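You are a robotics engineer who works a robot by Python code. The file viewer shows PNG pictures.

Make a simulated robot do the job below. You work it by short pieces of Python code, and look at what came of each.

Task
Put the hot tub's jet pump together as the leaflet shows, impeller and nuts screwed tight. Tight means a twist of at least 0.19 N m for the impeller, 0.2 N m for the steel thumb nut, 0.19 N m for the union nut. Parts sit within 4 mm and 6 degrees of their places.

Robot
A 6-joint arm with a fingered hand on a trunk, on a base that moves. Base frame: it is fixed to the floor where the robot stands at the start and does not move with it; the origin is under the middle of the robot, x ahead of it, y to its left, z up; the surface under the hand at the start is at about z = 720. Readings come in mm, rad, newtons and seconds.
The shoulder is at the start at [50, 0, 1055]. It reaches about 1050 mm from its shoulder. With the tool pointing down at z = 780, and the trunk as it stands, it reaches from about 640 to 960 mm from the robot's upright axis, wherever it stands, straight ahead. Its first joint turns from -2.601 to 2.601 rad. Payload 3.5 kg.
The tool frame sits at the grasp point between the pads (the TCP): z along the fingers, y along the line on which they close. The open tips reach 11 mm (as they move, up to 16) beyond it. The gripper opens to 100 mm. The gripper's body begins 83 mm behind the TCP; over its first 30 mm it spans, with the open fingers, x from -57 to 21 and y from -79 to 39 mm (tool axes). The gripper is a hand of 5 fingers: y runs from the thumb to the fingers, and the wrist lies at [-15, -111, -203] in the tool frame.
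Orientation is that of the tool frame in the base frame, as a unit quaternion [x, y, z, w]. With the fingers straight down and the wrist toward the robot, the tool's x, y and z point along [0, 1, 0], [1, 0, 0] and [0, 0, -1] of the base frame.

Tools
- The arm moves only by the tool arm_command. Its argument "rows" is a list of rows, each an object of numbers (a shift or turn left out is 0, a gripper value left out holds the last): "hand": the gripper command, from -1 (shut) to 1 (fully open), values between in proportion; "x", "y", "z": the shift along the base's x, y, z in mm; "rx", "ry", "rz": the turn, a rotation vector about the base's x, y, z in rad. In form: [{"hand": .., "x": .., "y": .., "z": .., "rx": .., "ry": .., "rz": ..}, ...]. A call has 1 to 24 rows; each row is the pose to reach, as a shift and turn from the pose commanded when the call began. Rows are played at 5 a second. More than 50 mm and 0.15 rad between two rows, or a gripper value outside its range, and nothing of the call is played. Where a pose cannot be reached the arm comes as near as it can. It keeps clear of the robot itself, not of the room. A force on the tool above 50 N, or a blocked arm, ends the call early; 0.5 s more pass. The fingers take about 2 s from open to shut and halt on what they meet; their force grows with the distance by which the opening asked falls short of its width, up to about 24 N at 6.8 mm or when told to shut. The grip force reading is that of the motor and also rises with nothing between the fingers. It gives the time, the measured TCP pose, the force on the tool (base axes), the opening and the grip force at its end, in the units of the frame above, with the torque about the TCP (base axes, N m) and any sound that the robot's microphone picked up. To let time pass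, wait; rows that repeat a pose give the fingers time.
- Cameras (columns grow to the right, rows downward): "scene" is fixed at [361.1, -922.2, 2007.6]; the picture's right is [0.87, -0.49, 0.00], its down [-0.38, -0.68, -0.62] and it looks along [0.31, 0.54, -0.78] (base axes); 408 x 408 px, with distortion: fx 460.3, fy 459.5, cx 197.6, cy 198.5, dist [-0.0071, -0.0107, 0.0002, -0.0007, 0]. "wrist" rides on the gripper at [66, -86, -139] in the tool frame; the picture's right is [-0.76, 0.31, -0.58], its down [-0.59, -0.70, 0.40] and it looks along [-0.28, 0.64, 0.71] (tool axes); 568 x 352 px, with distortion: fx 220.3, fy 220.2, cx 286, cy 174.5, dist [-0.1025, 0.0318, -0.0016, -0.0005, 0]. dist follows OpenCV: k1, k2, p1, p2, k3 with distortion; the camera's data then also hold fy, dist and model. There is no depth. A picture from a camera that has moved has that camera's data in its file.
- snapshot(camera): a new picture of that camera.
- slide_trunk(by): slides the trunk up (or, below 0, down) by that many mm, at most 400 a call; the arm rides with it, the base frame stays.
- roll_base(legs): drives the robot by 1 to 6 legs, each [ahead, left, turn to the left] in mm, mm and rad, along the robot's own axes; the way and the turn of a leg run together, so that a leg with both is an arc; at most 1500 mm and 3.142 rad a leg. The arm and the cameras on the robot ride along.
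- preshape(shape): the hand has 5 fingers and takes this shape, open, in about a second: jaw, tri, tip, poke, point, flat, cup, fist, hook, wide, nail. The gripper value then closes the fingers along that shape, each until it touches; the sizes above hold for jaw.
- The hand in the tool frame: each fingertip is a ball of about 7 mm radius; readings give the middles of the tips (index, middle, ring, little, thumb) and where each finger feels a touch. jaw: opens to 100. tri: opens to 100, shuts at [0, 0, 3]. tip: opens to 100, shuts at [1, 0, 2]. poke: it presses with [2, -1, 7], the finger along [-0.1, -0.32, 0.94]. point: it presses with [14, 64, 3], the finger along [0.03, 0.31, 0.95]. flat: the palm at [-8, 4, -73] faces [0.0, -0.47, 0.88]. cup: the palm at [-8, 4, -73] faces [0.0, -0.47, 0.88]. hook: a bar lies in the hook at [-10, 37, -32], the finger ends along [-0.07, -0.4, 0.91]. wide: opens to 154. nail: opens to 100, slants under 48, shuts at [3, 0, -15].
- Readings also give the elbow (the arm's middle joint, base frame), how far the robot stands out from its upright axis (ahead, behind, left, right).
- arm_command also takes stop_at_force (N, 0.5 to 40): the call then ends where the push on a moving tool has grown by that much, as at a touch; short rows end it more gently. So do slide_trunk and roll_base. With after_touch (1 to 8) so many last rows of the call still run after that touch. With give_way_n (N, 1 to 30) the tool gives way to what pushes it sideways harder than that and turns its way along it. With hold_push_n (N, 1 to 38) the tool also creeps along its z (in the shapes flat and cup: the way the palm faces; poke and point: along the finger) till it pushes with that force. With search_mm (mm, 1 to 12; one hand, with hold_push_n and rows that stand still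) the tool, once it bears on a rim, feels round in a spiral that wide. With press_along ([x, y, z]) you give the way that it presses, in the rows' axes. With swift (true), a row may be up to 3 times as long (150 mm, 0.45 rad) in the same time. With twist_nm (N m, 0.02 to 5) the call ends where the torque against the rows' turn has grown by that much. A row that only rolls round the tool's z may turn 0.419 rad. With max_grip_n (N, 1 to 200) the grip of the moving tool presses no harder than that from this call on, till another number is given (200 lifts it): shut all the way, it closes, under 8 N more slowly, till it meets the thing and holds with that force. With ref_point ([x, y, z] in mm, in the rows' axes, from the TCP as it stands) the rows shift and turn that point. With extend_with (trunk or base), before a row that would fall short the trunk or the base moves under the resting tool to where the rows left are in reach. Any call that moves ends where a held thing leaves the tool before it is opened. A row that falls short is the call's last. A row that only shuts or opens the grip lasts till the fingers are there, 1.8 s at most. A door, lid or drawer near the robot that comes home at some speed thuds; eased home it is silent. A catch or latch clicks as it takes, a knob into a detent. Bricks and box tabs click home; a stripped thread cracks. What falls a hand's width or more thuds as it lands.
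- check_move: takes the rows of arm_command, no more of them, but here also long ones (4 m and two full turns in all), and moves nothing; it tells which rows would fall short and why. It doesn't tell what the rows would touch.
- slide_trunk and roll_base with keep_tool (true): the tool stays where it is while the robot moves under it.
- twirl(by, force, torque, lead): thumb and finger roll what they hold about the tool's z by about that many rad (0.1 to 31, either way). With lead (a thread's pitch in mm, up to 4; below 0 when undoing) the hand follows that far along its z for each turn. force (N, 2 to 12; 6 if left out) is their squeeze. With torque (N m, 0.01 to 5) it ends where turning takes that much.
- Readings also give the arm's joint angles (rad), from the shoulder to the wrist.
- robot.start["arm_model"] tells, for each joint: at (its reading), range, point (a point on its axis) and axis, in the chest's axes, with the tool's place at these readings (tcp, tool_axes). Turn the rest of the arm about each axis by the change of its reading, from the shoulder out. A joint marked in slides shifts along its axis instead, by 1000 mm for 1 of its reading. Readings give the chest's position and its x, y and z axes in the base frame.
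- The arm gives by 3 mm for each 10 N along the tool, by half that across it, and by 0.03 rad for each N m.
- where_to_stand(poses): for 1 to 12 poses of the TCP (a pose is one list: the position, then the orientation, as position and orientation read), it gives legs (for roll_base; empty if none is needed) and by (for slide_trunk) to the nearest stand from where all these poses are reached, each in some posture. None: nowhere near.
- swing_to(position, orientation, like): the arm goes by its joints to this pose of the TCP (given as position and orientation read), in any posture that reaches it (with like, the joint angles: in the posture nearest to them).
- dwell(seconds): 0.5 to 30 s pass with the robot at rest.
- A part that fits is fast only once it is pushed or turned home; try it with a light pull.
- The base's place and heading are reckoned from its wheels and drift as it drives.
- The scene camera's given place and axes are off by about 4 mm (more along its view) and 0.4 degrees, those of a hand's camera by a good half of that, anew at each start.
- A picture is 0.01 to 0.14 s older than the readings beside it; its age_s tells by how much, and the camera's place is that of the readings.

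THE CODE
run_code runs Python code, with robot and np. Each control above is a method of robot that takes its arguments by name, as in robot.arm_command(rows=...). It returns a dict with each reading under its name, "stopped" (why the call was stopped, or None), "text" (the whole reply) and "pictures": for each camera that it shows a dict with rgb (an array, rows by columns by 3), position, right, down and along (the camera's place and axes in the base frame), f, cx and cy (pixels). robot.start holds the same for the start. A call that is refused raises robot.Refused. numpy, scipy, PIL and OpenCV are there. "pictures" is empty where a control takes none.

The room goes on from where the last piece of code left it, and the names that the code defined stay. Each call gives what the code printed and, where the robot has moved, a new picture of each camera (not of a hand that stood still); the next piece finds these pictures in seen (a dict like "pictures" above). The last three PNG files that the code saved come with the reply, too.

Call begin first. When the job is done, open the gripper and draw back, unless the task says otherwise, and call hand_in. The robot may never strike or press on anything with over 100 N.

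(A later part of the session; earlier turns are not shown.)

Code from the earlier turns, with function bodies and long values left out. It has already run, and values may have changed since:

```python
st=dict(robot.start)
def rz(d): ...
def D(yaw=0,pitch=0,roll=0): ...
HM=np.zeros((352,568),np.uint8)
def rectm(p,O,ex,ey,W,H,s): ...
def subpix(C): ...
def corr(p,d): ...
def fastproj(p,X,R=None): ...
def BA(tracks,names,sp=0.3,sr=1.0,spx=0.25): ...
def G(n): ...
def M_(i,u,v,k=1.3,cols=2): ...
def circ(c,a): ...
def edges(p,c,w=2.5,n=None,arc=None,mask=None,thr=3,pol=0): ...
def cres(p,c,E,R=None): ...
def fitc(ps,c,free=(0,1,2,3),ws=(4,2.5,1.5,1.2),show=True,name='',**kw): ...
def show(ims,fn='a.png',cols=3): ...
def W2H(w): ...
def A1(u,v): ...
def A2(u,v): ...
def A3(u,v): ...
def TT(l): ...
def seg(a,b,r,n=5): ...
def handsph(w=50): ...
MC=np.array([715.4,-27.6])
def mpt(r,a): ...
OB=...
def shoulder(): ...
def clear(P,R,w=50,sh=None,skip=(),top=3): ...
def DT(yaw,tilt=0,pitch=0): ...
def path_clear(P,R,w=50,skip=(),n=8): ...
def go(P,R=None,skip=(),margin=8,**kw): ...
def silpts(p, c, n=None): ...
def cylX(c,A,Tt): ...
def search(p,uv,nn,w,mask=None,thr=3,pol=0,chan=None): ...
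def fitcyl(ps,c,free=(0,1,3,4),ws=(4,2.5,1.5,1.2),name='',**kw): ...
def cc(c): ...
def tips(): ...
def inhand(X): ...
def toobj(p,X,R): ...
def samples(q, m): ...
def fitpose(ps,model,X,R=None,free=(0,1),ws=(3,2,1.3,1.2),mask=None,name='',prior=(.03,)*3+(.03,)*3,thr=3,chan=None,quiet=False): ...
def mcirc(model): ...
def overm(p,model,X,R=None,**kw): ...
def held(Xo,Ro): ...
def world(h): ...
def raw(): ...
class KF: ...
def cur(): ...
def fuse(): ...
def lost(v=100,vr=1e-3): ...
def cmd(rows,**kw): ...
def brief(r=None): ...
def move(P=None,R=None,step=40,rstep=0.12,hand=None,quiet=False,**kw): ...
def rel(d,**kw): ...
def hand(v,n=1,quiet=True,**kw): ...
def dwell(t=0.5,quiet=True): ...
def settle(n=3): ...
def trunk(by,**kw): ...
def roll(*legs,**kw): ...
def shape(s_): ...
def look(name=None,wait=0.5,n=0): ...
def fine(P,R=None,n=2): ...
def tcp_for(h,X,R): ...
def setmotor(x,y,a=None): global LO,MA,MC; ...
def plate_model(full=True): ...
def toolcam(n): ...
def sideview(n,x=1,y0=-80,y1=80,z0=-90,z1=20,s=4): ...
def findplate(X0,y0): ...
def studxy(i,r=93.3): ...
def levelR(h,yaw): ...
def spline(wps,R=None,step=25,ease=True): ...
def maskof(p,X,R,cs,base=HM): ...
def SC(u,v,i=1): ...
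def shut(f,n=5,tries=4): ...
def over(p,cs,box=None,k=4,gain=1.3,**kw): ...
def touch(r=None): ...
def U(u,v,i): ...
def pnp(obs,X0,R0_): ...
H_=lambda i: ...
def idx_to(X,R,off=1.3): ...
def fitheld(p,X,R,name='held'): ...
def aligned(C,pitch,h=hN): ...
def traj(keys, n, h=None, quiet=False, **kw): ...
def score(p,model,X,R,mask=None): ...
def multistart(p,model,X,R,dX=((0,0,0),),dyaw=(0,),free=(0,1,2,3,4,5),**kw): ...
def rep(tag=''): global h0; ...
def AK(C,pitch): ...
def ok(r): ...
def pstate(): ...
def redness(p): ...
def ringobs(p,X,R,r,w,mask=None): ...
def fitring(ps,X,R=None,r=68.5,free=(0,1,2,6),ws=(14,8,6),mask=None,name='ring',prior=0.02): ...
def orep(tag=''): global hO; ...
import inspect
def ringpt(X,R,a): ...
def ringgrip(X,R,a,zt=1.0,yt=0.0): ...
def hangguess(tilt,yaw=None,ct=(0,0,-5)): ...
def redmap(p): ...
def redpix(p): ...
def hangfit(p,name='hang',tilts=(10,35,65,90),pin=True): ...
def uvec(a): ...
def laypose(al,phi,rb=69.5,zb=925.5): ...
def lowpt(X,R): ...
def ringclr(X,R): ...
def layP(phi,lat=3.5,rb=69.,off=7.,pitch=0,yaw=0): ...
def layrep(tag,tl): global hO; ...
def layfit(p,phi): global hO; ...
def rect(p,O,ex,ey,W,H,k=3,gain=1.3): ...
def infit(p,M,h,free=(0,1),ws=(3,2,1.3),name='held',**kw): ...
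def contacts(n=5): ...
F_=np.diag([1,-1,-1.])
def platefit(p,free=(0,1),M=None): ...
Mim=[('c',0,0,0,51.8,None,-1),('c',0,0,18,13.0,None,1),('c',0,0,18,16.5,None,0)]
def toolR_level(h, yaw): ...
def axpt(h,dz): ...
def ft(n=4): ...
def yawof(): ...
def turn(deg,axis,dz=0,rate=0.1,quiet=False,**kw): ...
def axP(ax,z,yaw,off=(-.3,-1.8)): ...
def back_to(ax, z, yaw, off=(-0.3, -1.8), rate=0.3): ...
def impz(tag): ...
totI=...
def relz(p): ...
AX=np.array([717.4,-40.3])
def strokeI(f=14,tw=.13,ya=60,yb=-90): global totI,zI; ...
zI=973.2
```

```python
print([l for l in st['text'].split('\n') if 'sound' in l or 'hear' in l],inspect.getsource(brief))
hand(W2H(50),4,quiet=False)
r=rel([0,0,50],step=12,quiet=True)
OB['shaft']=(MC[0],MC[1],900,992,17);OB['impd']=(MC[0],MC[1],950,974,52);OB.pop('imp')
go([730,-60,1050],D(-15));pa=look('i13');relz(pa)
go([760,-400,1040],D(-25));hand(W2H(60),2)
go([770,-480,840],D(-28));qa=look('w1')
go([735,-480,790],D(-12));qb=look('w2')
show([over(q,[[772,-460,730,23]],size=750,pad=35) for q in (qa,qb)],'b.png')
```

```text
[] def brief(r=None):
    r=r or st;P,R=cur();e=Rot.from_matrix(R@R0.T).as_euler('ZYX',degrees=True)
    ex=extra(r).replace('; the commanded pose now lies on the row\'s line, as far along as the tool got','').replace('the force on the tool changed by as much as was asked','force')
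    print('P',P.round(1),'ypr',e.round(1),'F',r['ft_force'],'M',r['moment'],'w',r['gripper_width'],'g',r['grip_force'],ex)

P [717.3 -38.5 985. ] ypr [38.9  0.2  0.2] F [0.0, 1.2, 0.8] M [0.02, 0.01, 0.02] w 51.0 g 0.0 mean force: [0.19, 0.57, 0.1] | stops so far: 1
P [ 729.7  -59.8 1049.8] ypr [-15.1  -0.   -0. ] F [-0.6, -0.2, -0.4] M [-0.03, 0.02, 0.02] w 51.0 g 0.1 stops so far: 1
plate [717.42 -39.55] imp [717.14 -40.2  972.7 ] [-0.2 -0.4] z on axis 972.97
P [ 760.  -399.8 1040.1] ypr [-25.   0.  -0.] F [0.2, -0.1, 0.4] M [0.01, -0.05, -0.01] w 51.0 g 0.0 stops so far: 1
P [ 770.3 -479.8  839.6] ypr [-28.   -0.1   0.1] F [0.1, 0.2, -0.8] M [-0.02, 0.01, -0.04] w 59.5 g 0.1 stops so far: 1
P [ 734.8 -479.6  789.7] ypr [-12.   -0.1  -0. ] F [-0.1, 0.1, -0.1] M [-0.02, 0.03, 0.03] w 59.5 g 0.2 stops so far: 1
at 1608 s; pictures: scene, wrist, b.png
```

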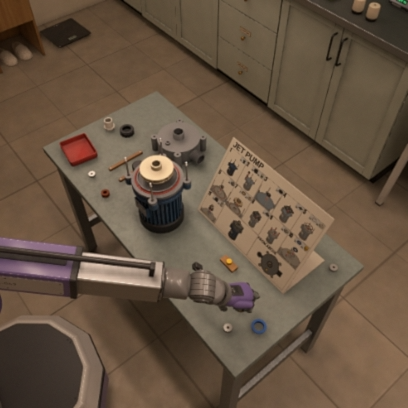

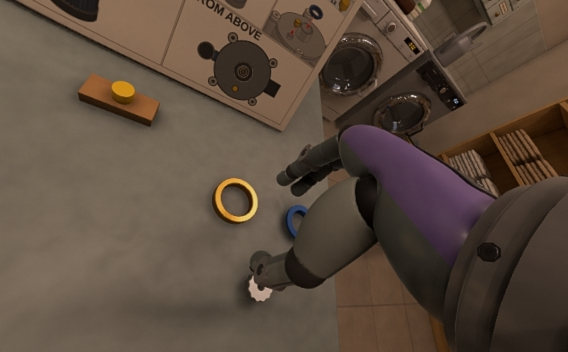

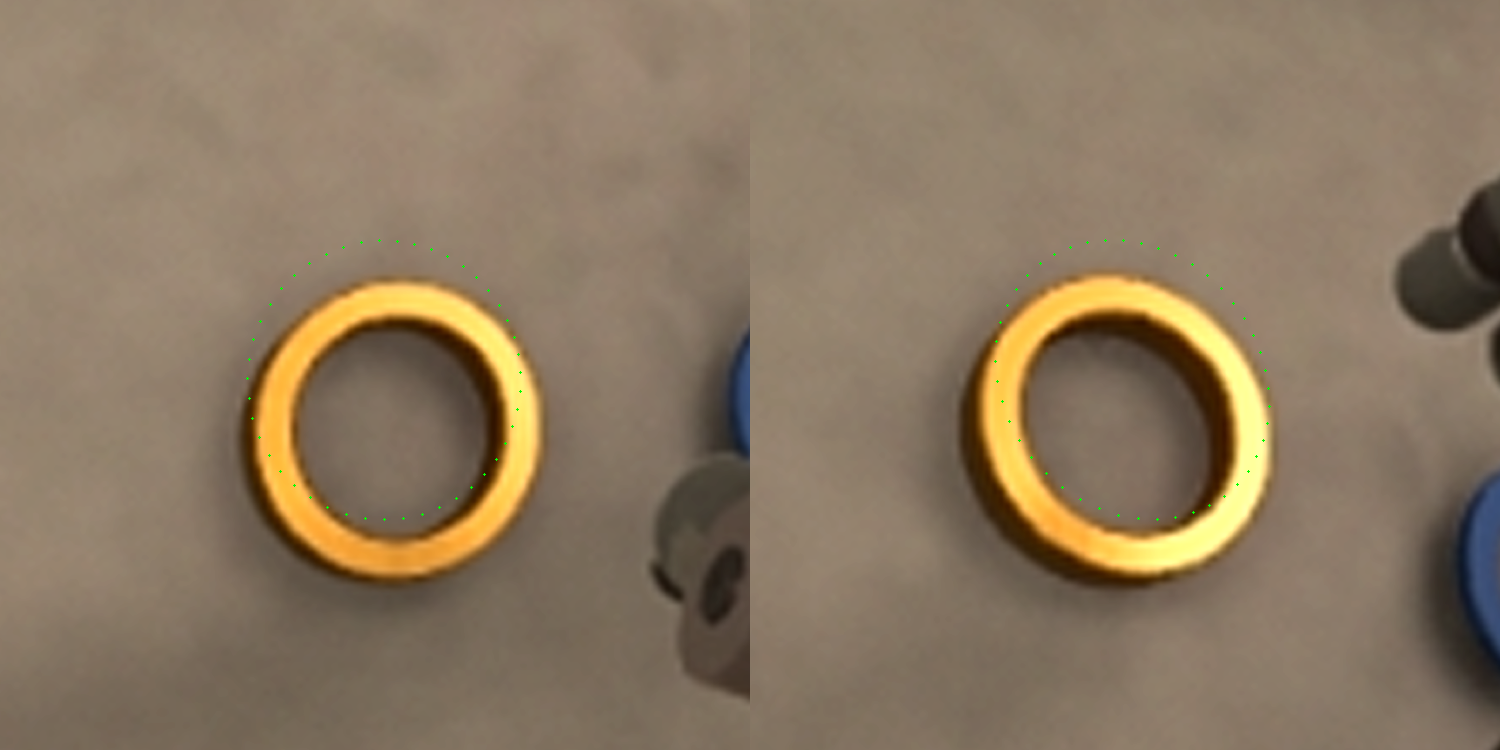

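```python
go([765,-462,778],D(-20));qc=look('w3');qs=[qa,qb,qc]
co=fitc(qs,[765,-463,730,24],ws=(6,4,2.5,1.5),name='outer',pol=-1)
ci=fitc(qs,[*co[:3],17.8],ws=(3,2,1.3),name='inner',pol=1)
for q in qs:
    fitc(q,[*ci[:2],720,ci[3]],ws=(2,1.3),free=(2,),name='bottom inner',pol=-1)
show([over(q,[co,ci,[*co[:2],719.7,co[3]]],size=750,pad=10,gain=1.5) for q in (qb,qc)],'b.png')
```

```text
P [ 764.9 -462.4  778.4] ypr [-20.1   0.   -0. ] F [-0.4, -0.1, 0.3] M [0.0, 0.03, -0.03] w 59.5 g 0.0 stops so far: 1
outer [ 764.42 -461.44  730.33   23.62] n [88, 89, 91] med 0.36
inner [ 764.71 -461.58  729.68   18.41] n [66, 69, 76] med 0.28
bottom inner [ 764.71 -461.58  721.62   18.41] n [42] med 0.34
bottom inner [ 764.71 -461.58  718.45   18.41] n [51] med 0.22
bottom inner [ 764.71 -461.58  719.85   18.41] n [49] med 0.19
at 1610 s; pictures: scene, wrist, b.png
```

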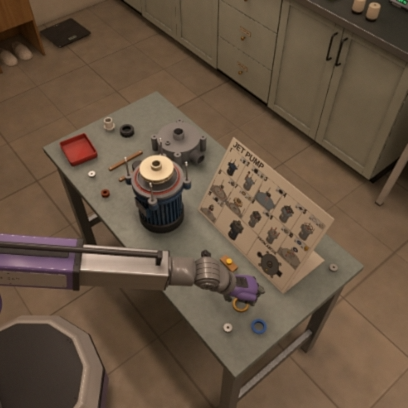

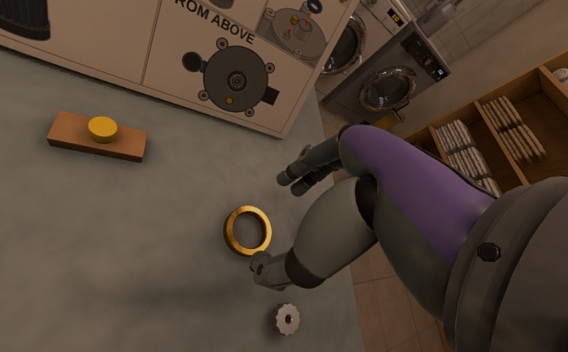

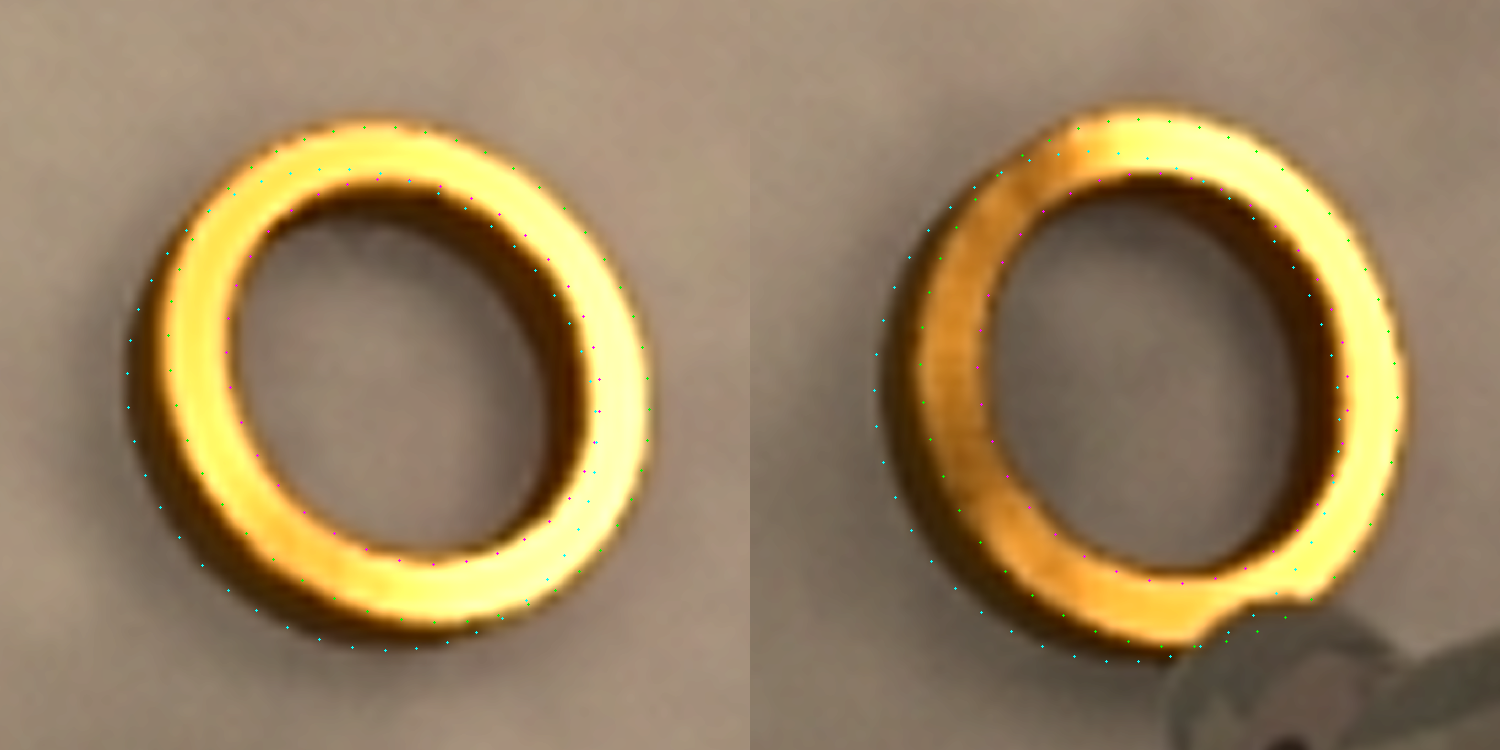

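```python
Mwr=[('c',0,0,0,23.8,None,-1),('c',0,0,0,18.2,None,1)]
Xw=np.array([764.7,-461.4,729.2]);Rt=D(-15)
hand(W2H(56),2);Pw=Xw-Rt@np.array([-.3,-1.5,0])
r=move([*Pw[:2],738],Rt,quiet=True);r=move([*Pw[:2],728],Rt,step=1.2,stop_at_force=2.5);a=ft(1)
r=shut(9);print(np.array(st['fingertips'])[[0,1,4]]);zg=cur()[0][2]
r=rel([0,0,8],step=2);a=ft(1)
p=look('w4');cxy=contacts(3)
hW=(np.array([*cxy,zg-729.2]),F_);hW=infit(p,Mwr,hW,mask=HM);h2=infit(p,Mwr,hW,free=(0,1,2,3,4),mask=HM)
show([overm(p,Mwr+[('c',0,0,-9.5,23.8,None,0)],*world(h2),size=800,pad=12,gain=1.6)],'b.png')
```

```text
P [ 766.3 -461.8  731.1] ypr [-15.3   0.2  -0.3] F [0.1, 0.1, 0.4] M [0.0, -0.02, 0.05] w 58.2 g 0.1 stops so far: 1 | stopped in row 8: force
F [ 0.3   0.08 -0.17] M [-0.01  0.01  0.02]
P [ 766.4 -461.9  731.1] ypr [-15.3   0.2  -0.3] F [1.4, 0.6, 0.1] M [0.01, 0.04, 0.0] w 39.6 g 7.6 mean force: [0.1, -0.05, 0.39] | touch: [[6.7, 18.3, 4.0], [-8.0, 21.6, 3.4], -, -, [0.4, -27.0, 3.3]] | stops so far: 1
[[  9.1  22.9   3.7]
 [ -9.4  25.7   2.2]
 [ -0.3 -31.3   2.6]]
P [ 766.7 -461.9  739.3] ypr [-15.2   0.2  -0.3] F [0.3, -0.4, -0.1] M [0.01, 0.0, 0.03] w 37.7 g 8.8 touch: [[6.3, 18.5, 3.9], [-8.2, 20.0, 3.7], -, -, [0.3, -26.5, 3.1]] | stops so far: 1
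F [-0.29 -0.17 -0.68] M [-0.02  0.01  0.03]
contacts [[6.3, 18.7, 4.0], [-8.5, 20.5, 3.8], [-1.1, -26.1, 2.9]] centre [-3.85 -2.65] r 23.64
held [-3.26 -3.62  1.9 ] axis [0. 0.]
held [  3.54 -15.   -17.25] axis [1.2 8.2]
at 1620 s; pictures: scene, wrist, b.png
```

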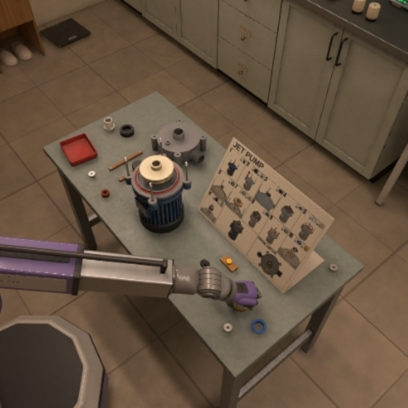

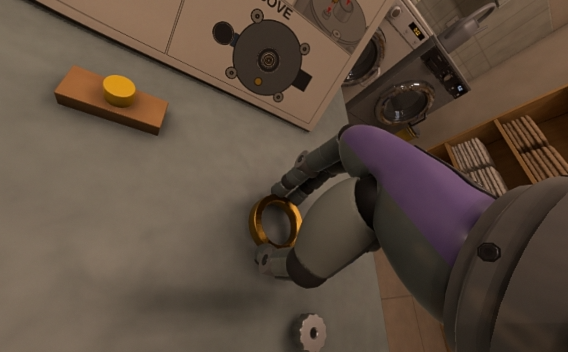

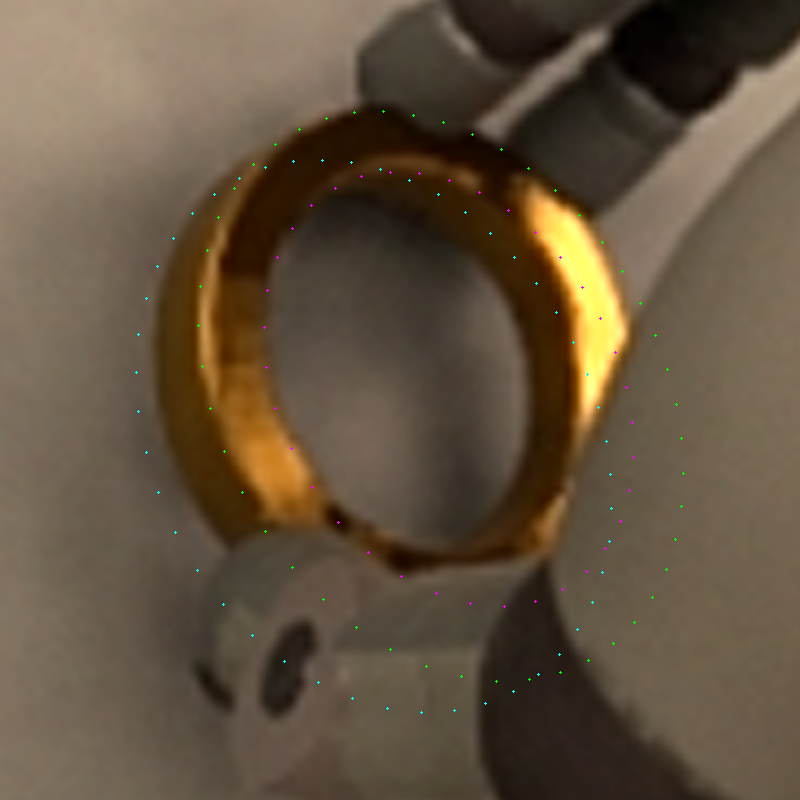

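```python
Mwr2=[('c',0,0,0,23.8,(60,200),0),('c',0,0,0,18.2,(60,200),0),('c',0,0,-9.2,23.8,(60,170),1),('c',0,0,-9.2,18.2,(250,20),-1)]
r=cmd([{'z':6},{'z':0},{'y':8},{'y':-8},{'x':8},{'x':-8},{'z':0},{'z':0}]);brief(r)
dwell(2)
p=look('w5');cxy=contacts(3)
hW=infit(p,Mwr2,hW,mask=HM);h2=infit(p,Mwr2,hW,free=(0,1,3,4),mask=HM)
show([overm(p,Mwr2,*world(h),size=700,pad=12,gain=1.8) for h in (hW,h2)],'b.png')
```

```text
P [ 767.1 -461.9  739.6] ypr [-15.3   0.2  -0.3] F [-0.3, 0.0, -1.5] M [-0.01, 0.0, 0.03] w 38.3 g 9.2 touch: [[5.9, 19.6, 4.0], [-8.8, 20.4, 4.5], -, -, [-0.3, -25.9, 3.0]] | stops so far: 1
contacts [[6.1, 19.6, 3.7], [-9.1, 20.1, 3.6], [0.2, -26.1, 3.0]] centre [-2.25 -2.54] r 23.66
held [-3.88 -3.09  1.9 ] axis [0. 0.]
held [-3.79 -3.37  1.9 ] axis [3.4 3.3]
at 1626 s; pictures: scene, wrist, b.png
```

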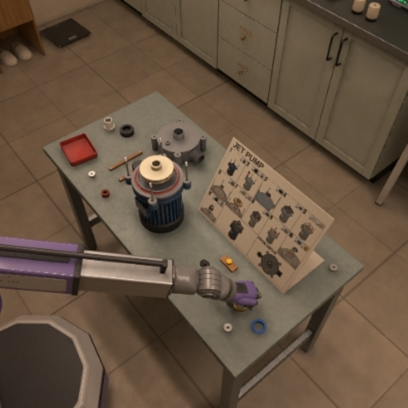

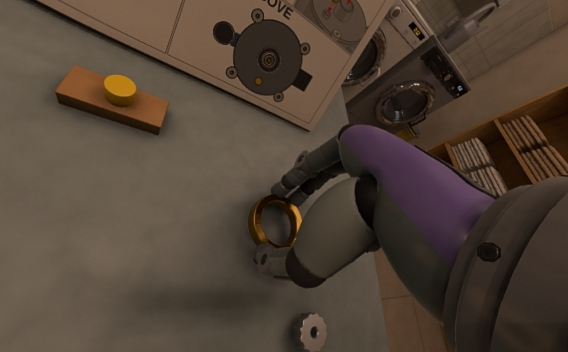

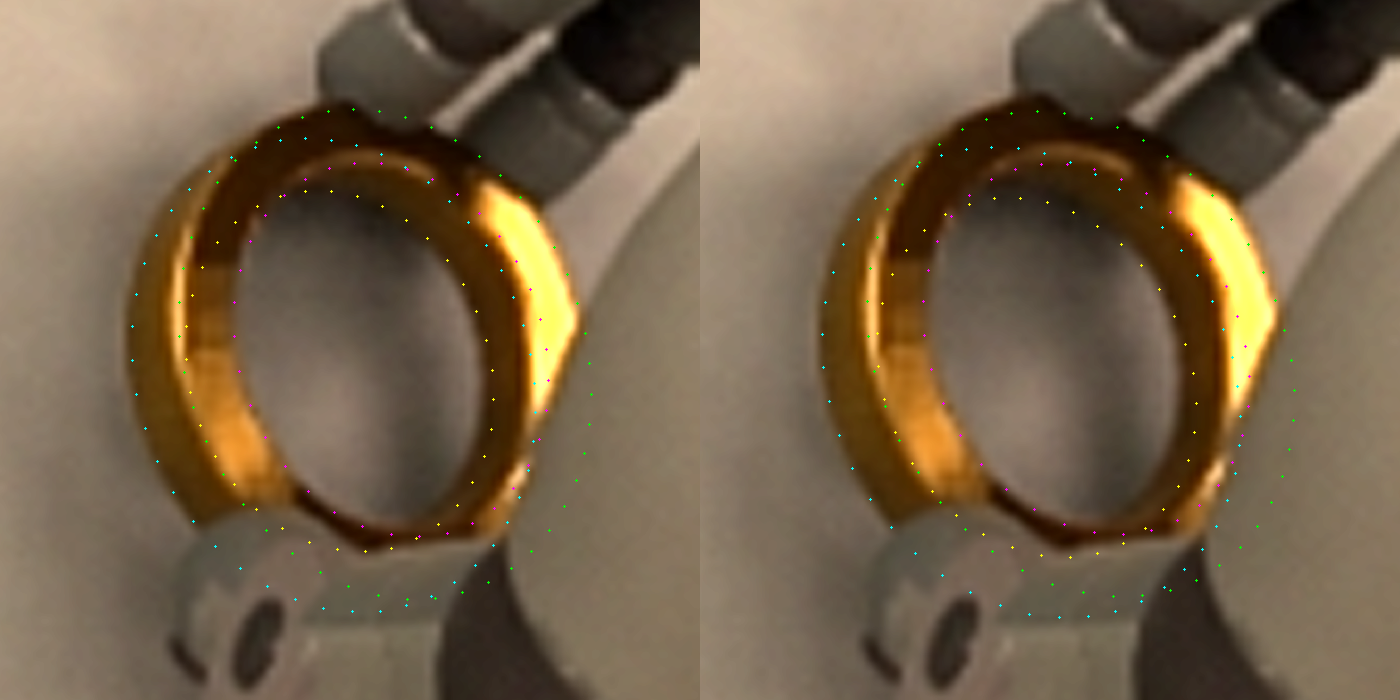

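```python
hW=(np.array([-3.0,-2.7,1.9]),F_);Rt=D(-6)
r=spline([[755,-450,770],[715,-260,790],[712,-235,900],[712,-225,1030]],Rt,step=22);assert not r['stopped']
r=spline([tcp_for(hW,[*AX,1025],Rt)],step=16);assert not r['stopped']
p=look('w6');cxy=contacts(3)
h1=infit(p,Mwr2,hW,mask=HM,ws=(2,1.5,1.3));Xp=platefit(p)
Xi=fitpose(p,Mim[:1],[*AX,972.8],np.eye(3),free=(0,1),ws=(3,2,1.3),mask=HM,name='imp')[0]
show([overm(p,Mwr2,*world(h),size=700,pad=22,gain=1.6) for h in (hW,h1)],'b.png')
```

```text
P [ 711.8 -225.1 1030.1] ypr [-5.9 -0.1  0.1] F [0.2, -0.2, -0.5] M [0.01, 0.01, 0.0] w 36.3 g 9.0 touch: [[7.0, 19.2, 3.9], [-9.1, 19.9, 2.8], -, -, [-0.2, -26.2, 2.6]] | stops so far: 1
P [ 720.2  -37.7 1027. ] ypr [-5.9 -0.1  0.1] F [0.9, 0.4, -0.4] M [-0.01, 0.01, -0.02] w 37.8 g 9.0 touch: [[7.0, 18.4, 4.0], [-8.7, 20.7, 4.1], -, -, [-0.5, -26.5, 3.0]] | stops so far: 1
contacts [[5.9, 19.0, 3.9], [-9.2, 19.8, 4.3], [0.9, -26.3, 3.0]] centre [-2.85 -2.96] r 23.67
held [-3.18 -2.72  1.9 ] axis [0. 0.]
plate X [717.44 -40.82 915.4 ] axis [0. 0.] yaw 8.5 n [118] med 0.28
imp X [717.2  -41.32 972.8 ] axis [0. 0.] yaw 0.0 n [108] med 0.11
at 1637 s; pictures: scene, wrist, b.png
```

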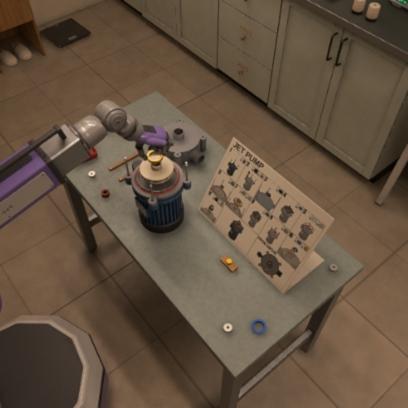

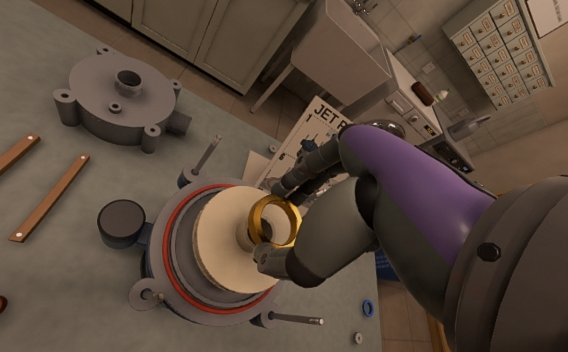

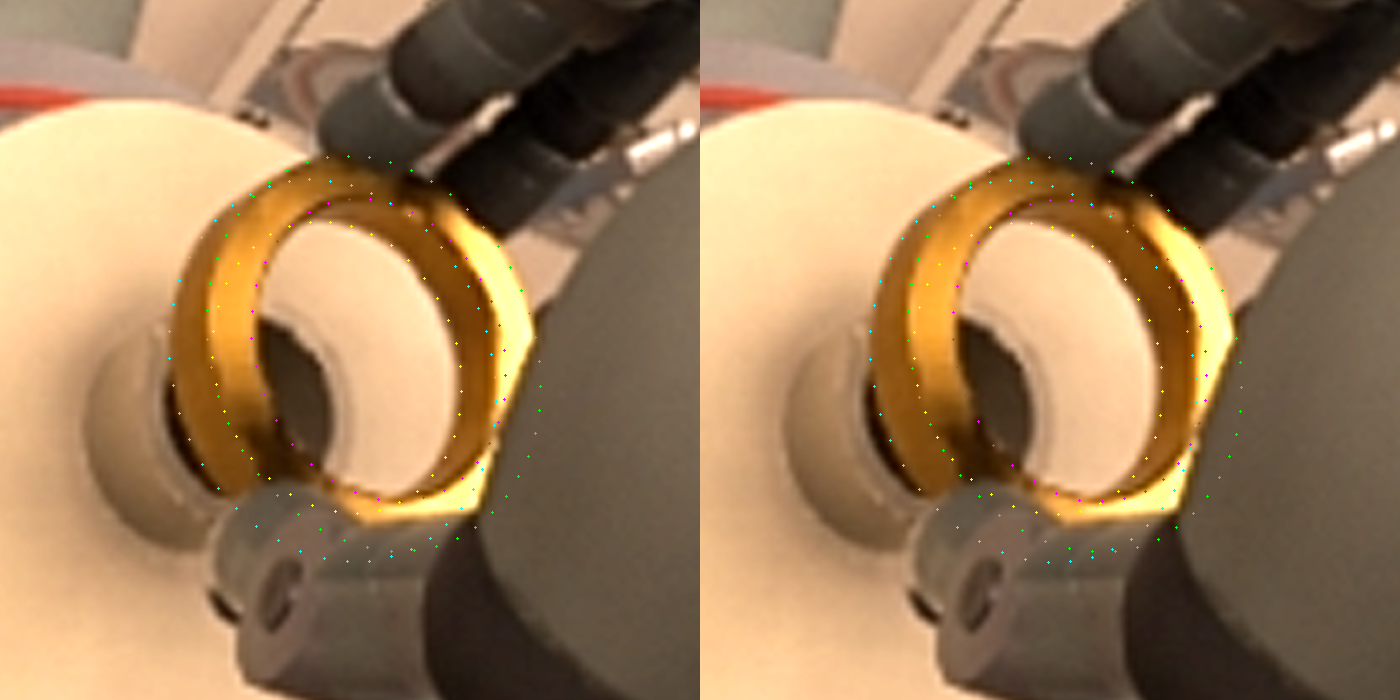

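```python
hW=(np.array([-3.0,-2.7,1.9]),F_)
r=move(tcp_for(hW,[717.3,-40.9,1004],Rt),Rt,step=8)
p=look('w7');hW=infit(p,Mwr2,hW,mask=HM,ws=(2,1.5,1.3));Xi=fitpose(p,Mim[:1],[*AX,972.8],np.eye(3),free=(0,1),ws=(3,2,1.3),mask=HM,name='imp')[0]
e=Xi-world(hW)[0];print('err',e[:2])
r=rel([e[0],e[1],0],quiet=True)
r=rel([0,0,-25],step=1.5,stop_at_force=2.5);a=ft(1)
p2=look('w8');print(world(hW)[0])
show([overm(q,Mim,Xi,size=700,pad=5,gain=1.4) for q in (p,p2)],'b.png')
```

```text
P [ 720.2  -38.1 1005.9] ypr [-6. -0.  0.] F [-0.1, 0.5, -0.5] M [-0.02, 0.0, -0.02] w 37.1 g 8.8 touch: [[6.1, 19.0, 3.6], [-8.9, 19.7, 3.7], -, -, [0.6, -25.6, 3.4]] | stops so far: 1
held [-3.97 -2.65  1.9 ] axis [0. 0.]
imp X [716.07 -41.31 972.8 ] axis [0. 0.] yaw 0.0 n [92] med 0.13
err [-1.    0.42]
P [719.4 -37.1 984.9] ypr [-6.1 -0.1  0.1] F [0.0, -0.8, 0.6] M [-0.03, 0.01, -0.01] w 36.9 g 9.0 touch: [[5.9, 18.3, 4.3], [-9.1, 21.8, 3.3], -, -, [-0.9, -25.9, 2.3]] | stops so far: 1 | stopped in row 17: force
F [ 0.26 -0.49 -0.08] M [-0.05  0.01 -0.01]
[716.48 -40.58 982.99]
at 1644 s; pictures: scene, wrist, b.png
```

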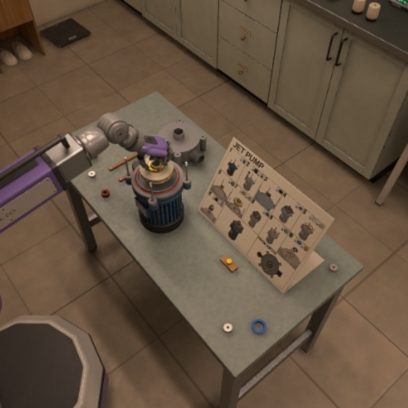

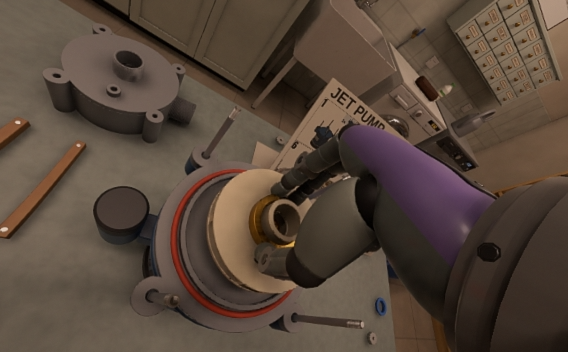

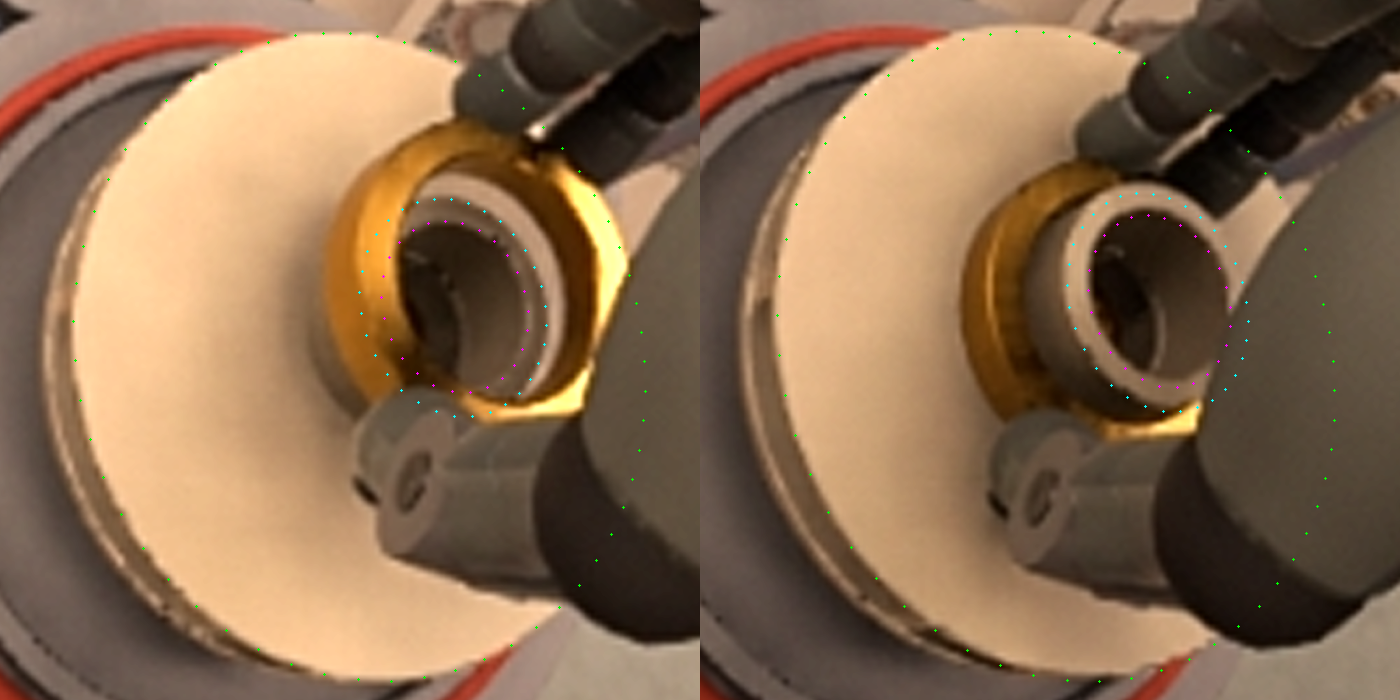

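```python
hand(W2H(58),4,max_grip_n=200);r=rel([0,0,45],step=10,quiet=True)
go([735,-68,1060],D(-22));pa=look('w9');Xp=platefit(pa)
X,R=fitpose(pa,[('c',0,0,0,23.8,None,0)],[*AX,982.3],np.eye(3),free=(0,1),ws=(2,1.3),name='wear')
Xi=fitpose(pa,Mim,[*AX,972.8],np.eye(3),free=(0,1,2),ws=(3,2,1.3),mask=HM,name='imp')[0]
show([overm(pa,Mim,Xi,size=700,pad=25,gain=1.4)],'a.png')
go([760,150,1060],D(0));go([900,150,930],D(0));qa=look('u1')
go([850,240,900],D(22));qb=look('u2')
show([over(q,[[924,218,788.4,83],[924,218,816,22]],size=800,pad=35) for q in (qa,qb)],'b.png')
```

```text
P [ 735.   -68.  1059.6] ypr [-22.   0.   0.] F [-0.2, -0.3, -0.1] M [0.03, -0.01, 0.01] w 60.5 g 0.1 stops so far: 1
plate X [717.56 -39.14 915.4 ] axis [0. 0.] yaw 8.5 n [123] med 0.33
wear X [717.1  -39.42 982.3 ] axis [0. 0.] yaw 0.0 n [102] med 0.11
imp X [717.11 -39.72 973.54] axis [0. 0.] yaw 0.0 n [303] med 0.12
P [ 759.8  150.  1059.9] ypr [ 0.  0. -0.] F [0.6, 0.7, 0.0] M [0.01, -0.01, -0.01] w 60.5 g 0.1 stops so far: 1
P [899.9 149.7 929.7] ypr [ 0.  0. -0.] F [-0.8, -1.5, 0.6] M [-0.02, 0.0, 0.03] w 60.6 g 0.0 stops so far: 1
P [850.3 240.  900.4] ypr [22.  0. -0.] F [0.6, -0.1, -1.1] M [0.0, -0.02, -0.01] w 60.6 g 0.2 stops so far: 1
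at 1656 s; pictures: scene, wrist, a.png, b.png
```

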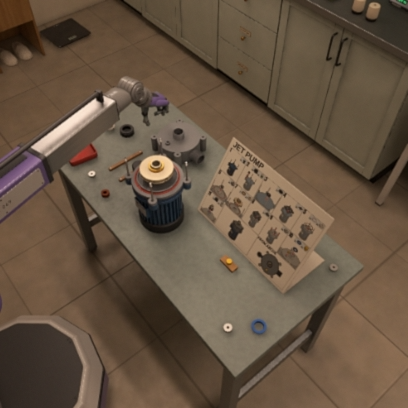

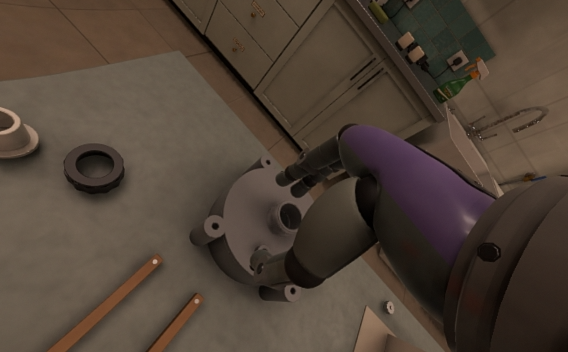

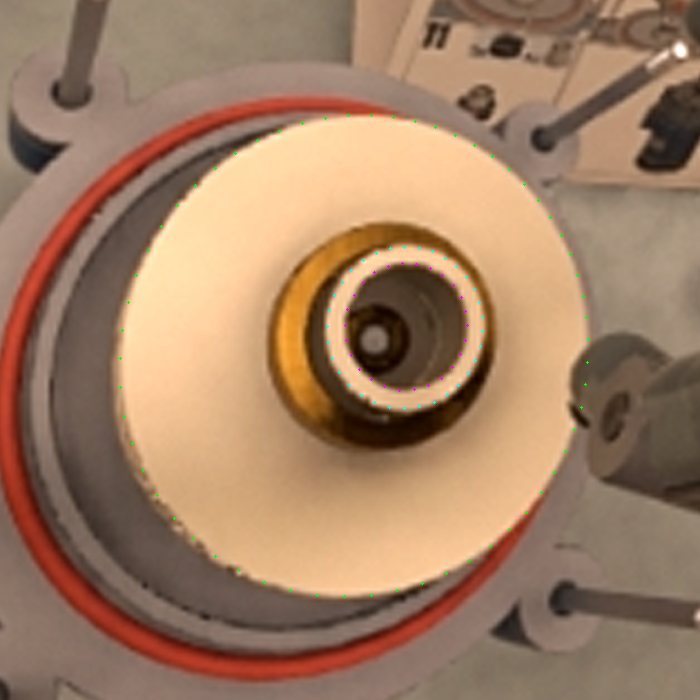

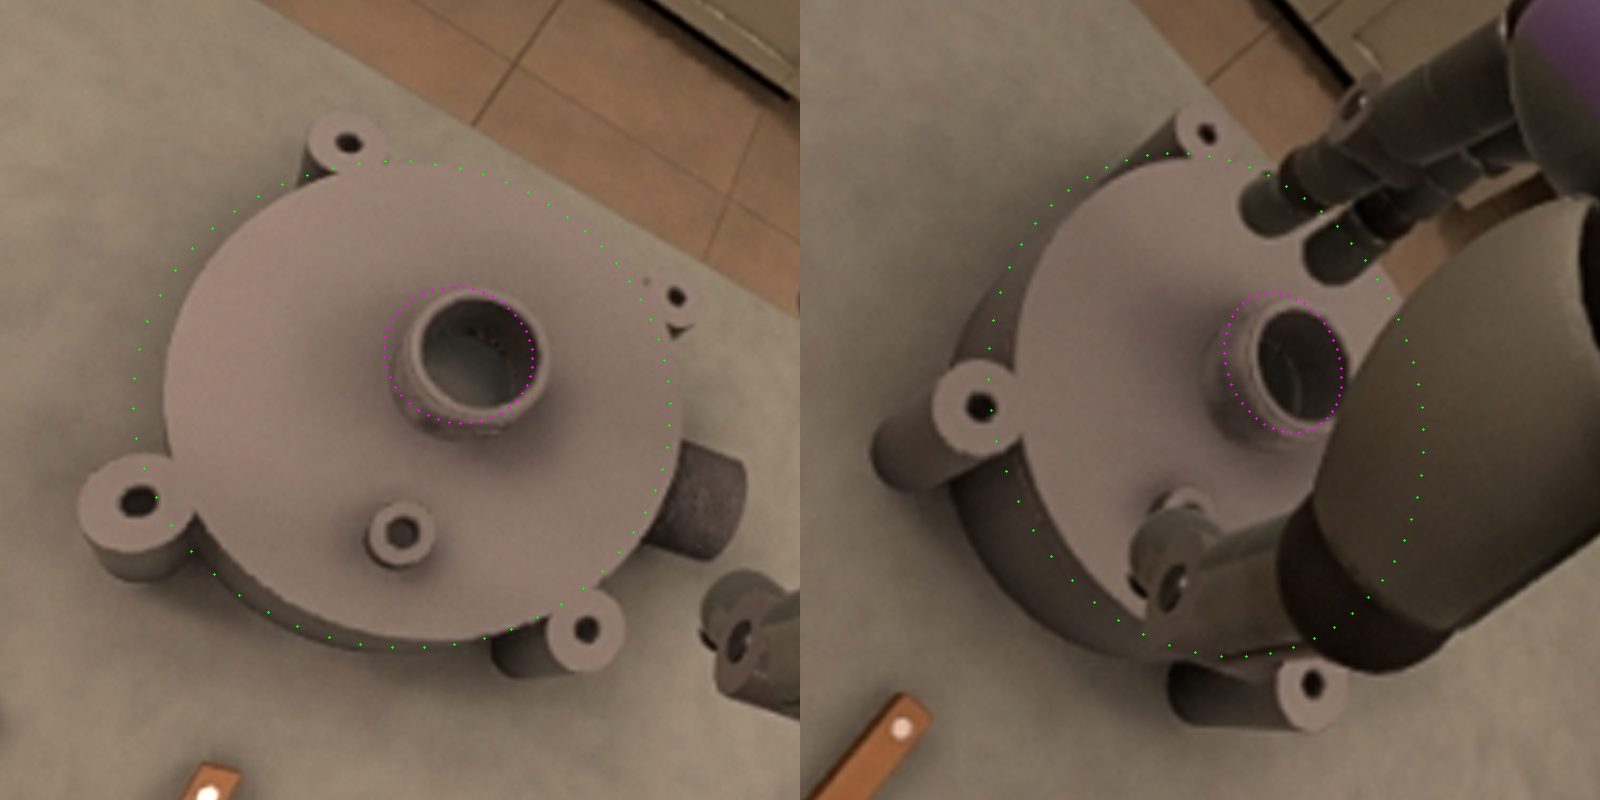

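```python
go([820,150,1040],D(5))
r=roll((48,25,0));dwell(1)
go([930,130,920],D(-8));settle(2);qa=look('u3')
go([880,170,880],D(12));qb=look('u4')
go([925,205,880],D(0));qc=look('u5')
qs=[qa,qb,qc]
Mho0=[('c',*(93.3*uvec(45+90*i))[:2],0,4,None,1) for i in range(4)]+[('c',0,0,0,80,None,0),('c',0,0,27.6,17.5,None,1)]
Xh,Rh=fitpose(qs,Mho0,[925,211,788.4],rz(14.5),free=(0,1,2,5),ws=(7,4,2.5,1.5),mask=HM,name='housing')
show([overm(q,Mho0,Xh,Rh,size=800,pad=20) for q in (qa,qb)],'b.png')
```

```text
P [ 819.7  150.3 1039.9] ypr [5. 0. 0.] F [0.7, 0.5, -0.1] M [0.02, 0.03, 0.0] w 60.6 g 0.1 stops so far: 1
P [ 869.4  174.2 1039.9] ypr [5.1 0.1 0.1] F [-0.7, -0.2, 0.1] M [-0.02, 0.01, 0.0] w 60.6 g 0.0 stops so far: 1
base [72.9, -105.2, -0.023]
P [930.5 130.1 920. ] ypr [-7.9  0.  -0. ] F [0.2, 0.5, -0.3] M [0.02, -0.01, -0.02] w 60.6 g 0.0 stops so far: 1
P [880.  170.  880.2] ypr [12.  -0.   0.1] F [0.0, 0.2, 0.4] M [0.01, -0.03, 0.01] w 60.6 g 0.1 stops so far: 1
P [924.6 205.3 879.9] ypr [-0.   0.1 -0. ] F [0.4, 0.2, -0.3] M [-0.01, -0.01, -0.01] w 60.6 g 0.0 stops so far: 1
housing X [926.7  213.31 795.8 ] axis [0. 0.] yaw 13.94 n [255, 177, 129] med 0.44
at 1667 s; pictures: scene, wrist, b.png
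```

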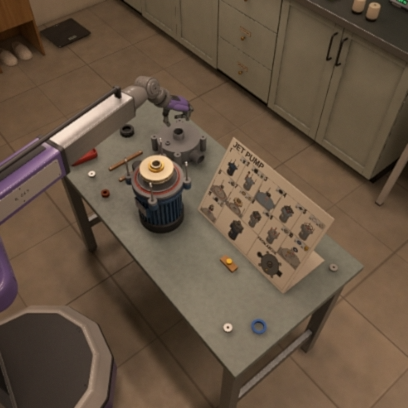

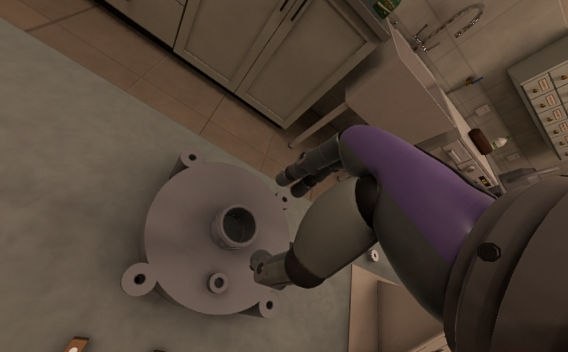

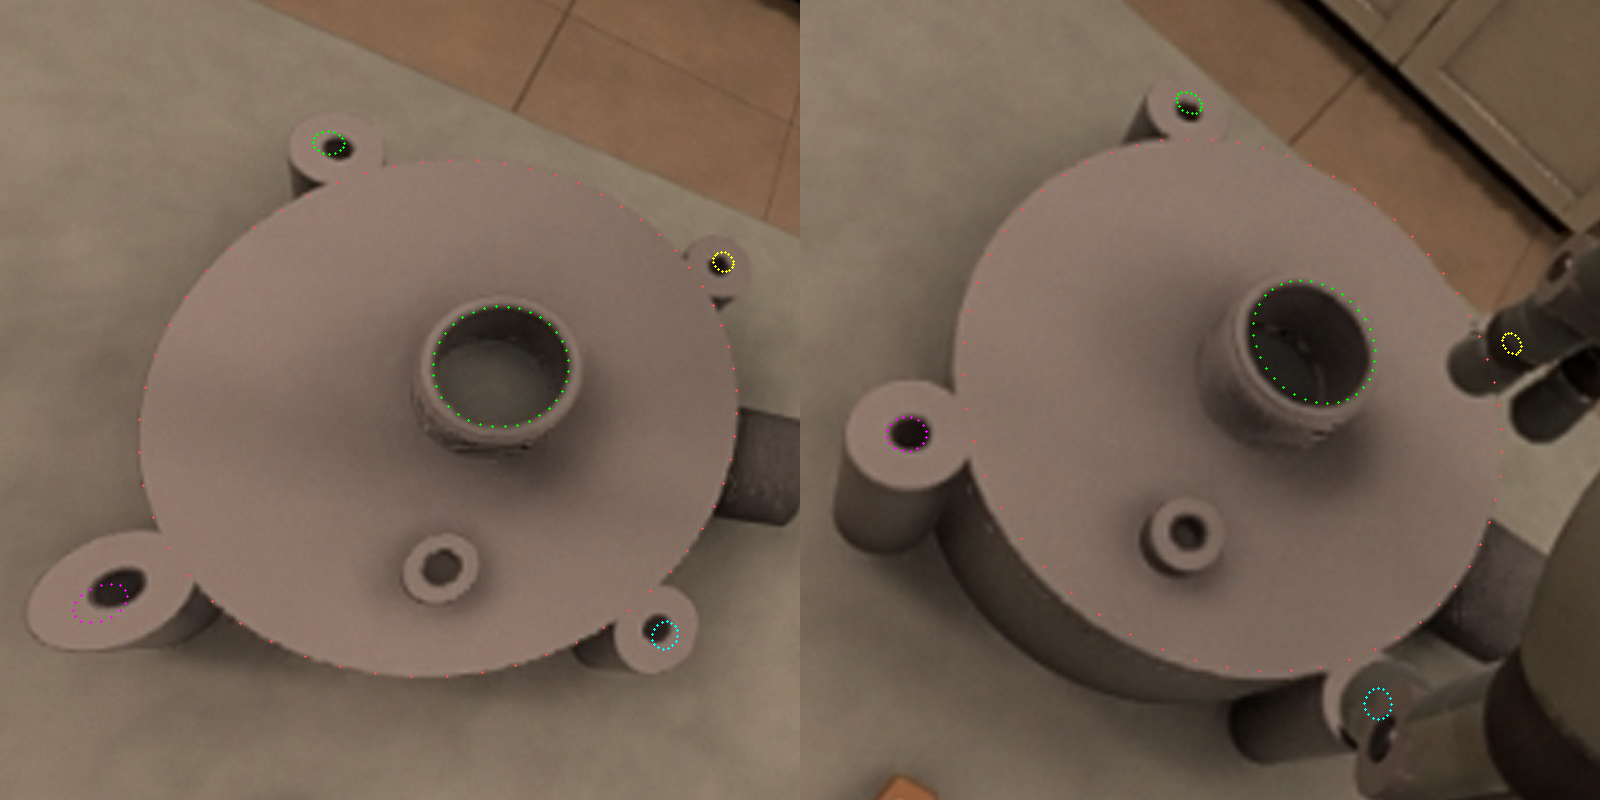

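```python
Mhh=[('c',*(93.3*uvec(45+90*i))[:2],0,4,None,1) for i in range(4)]
Xh,Rh=fitpose(qs,Mhh,[927,213,791],rz(14),free=(0,1,2,5),ws=(5,3,2,1.3),mask=HM,name='holes')
for i in range(4):
    c=fitc([qa,qc] if i in(2,3) else qs,[*(Xh+Rh@(93.3*uvec(45+90*i))),4],ws=(2,1.5,1.2),pol=1,name=f'h{i}');print('   r',np.linalg.norm(c[:2]-Xh[:2]).round(2))
cdisc=fitc(qs,[*Xh[:2],794,81],ws=(4,2.5,1.5,1.2),name='disc',mask=HM)
cin=fitc(qs,[*Xh[:2],822,17.5],ws=(4,2.5,1.5,1.2),pol=1,name='inlet in',mask=HM)
cou=fitc(qs,[*cin[:3],21],ws=(2,1.5,1.2),name='inlet out',mask=HM)
cbl=fitc(qs,[*(Xh+Rh@[-55,0,0])[:2],802,4.4],ws=(4,2.5,1.5,1.2),pol=1,name='bleed',mask=HM)
cbo=fitc(qs,[*cbl[:3],8.5],ws=(2,1.5,1.2),name='bleed out',mask=HM)
clug=fitc(qs,[*(Xh+Rh@(93.3*uvec(135))),12],ws=(3,1.5,1.2),name='lug',mask=HM)
show([over(q,[cdisc,cin,cou,cbl]+[[*(Xh+Rh@(93.3*uvec(45+90*i))),4] for i in range(4)],size=800,pad=20) for q in (qa,qc)],'b.png')
```

```text
holes X [929.23 213.61 787.96] axis [0. 0.] yaw 13.37 n [54, 31, 41] med 0.16
h0 [978.1  292.97 788.18   3.96] n [16, 16, 16] med 0.17
   r 93.19
h1 [849.64 262.41 788.85   4.13] n [23, 18, 22] med 0.13
   r 93.35
h2 [880.23 134.73 788.94   4.21] n [16, 16] med 0.06
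   r 92.87
h3 [1008.81  164.75  787.44    3.92] n [16, 16] med 0.08
   r 93.39
disc [929.42 213.62 788.08  82.98] n [115, 98, 85] med 0.23
inlet in [928.78 213.73 816.89  18.06] n [76, 61, 71] med 0.14
inlet out [928.1  214.85 816.29  19.23] n [63, 47, 52] med 0.25
bleed [875.61 200.73 798.1    4.71] n [22, 18, 21] med 0.16
bleed out [875.66 200.67 797.63   9.07] n [42, 35, 40] med 0.1
lug [850.03 262.42 787.09  13.12] n [71, 48, 58] med 0.19
at 1667 s; pictures: b.png
```

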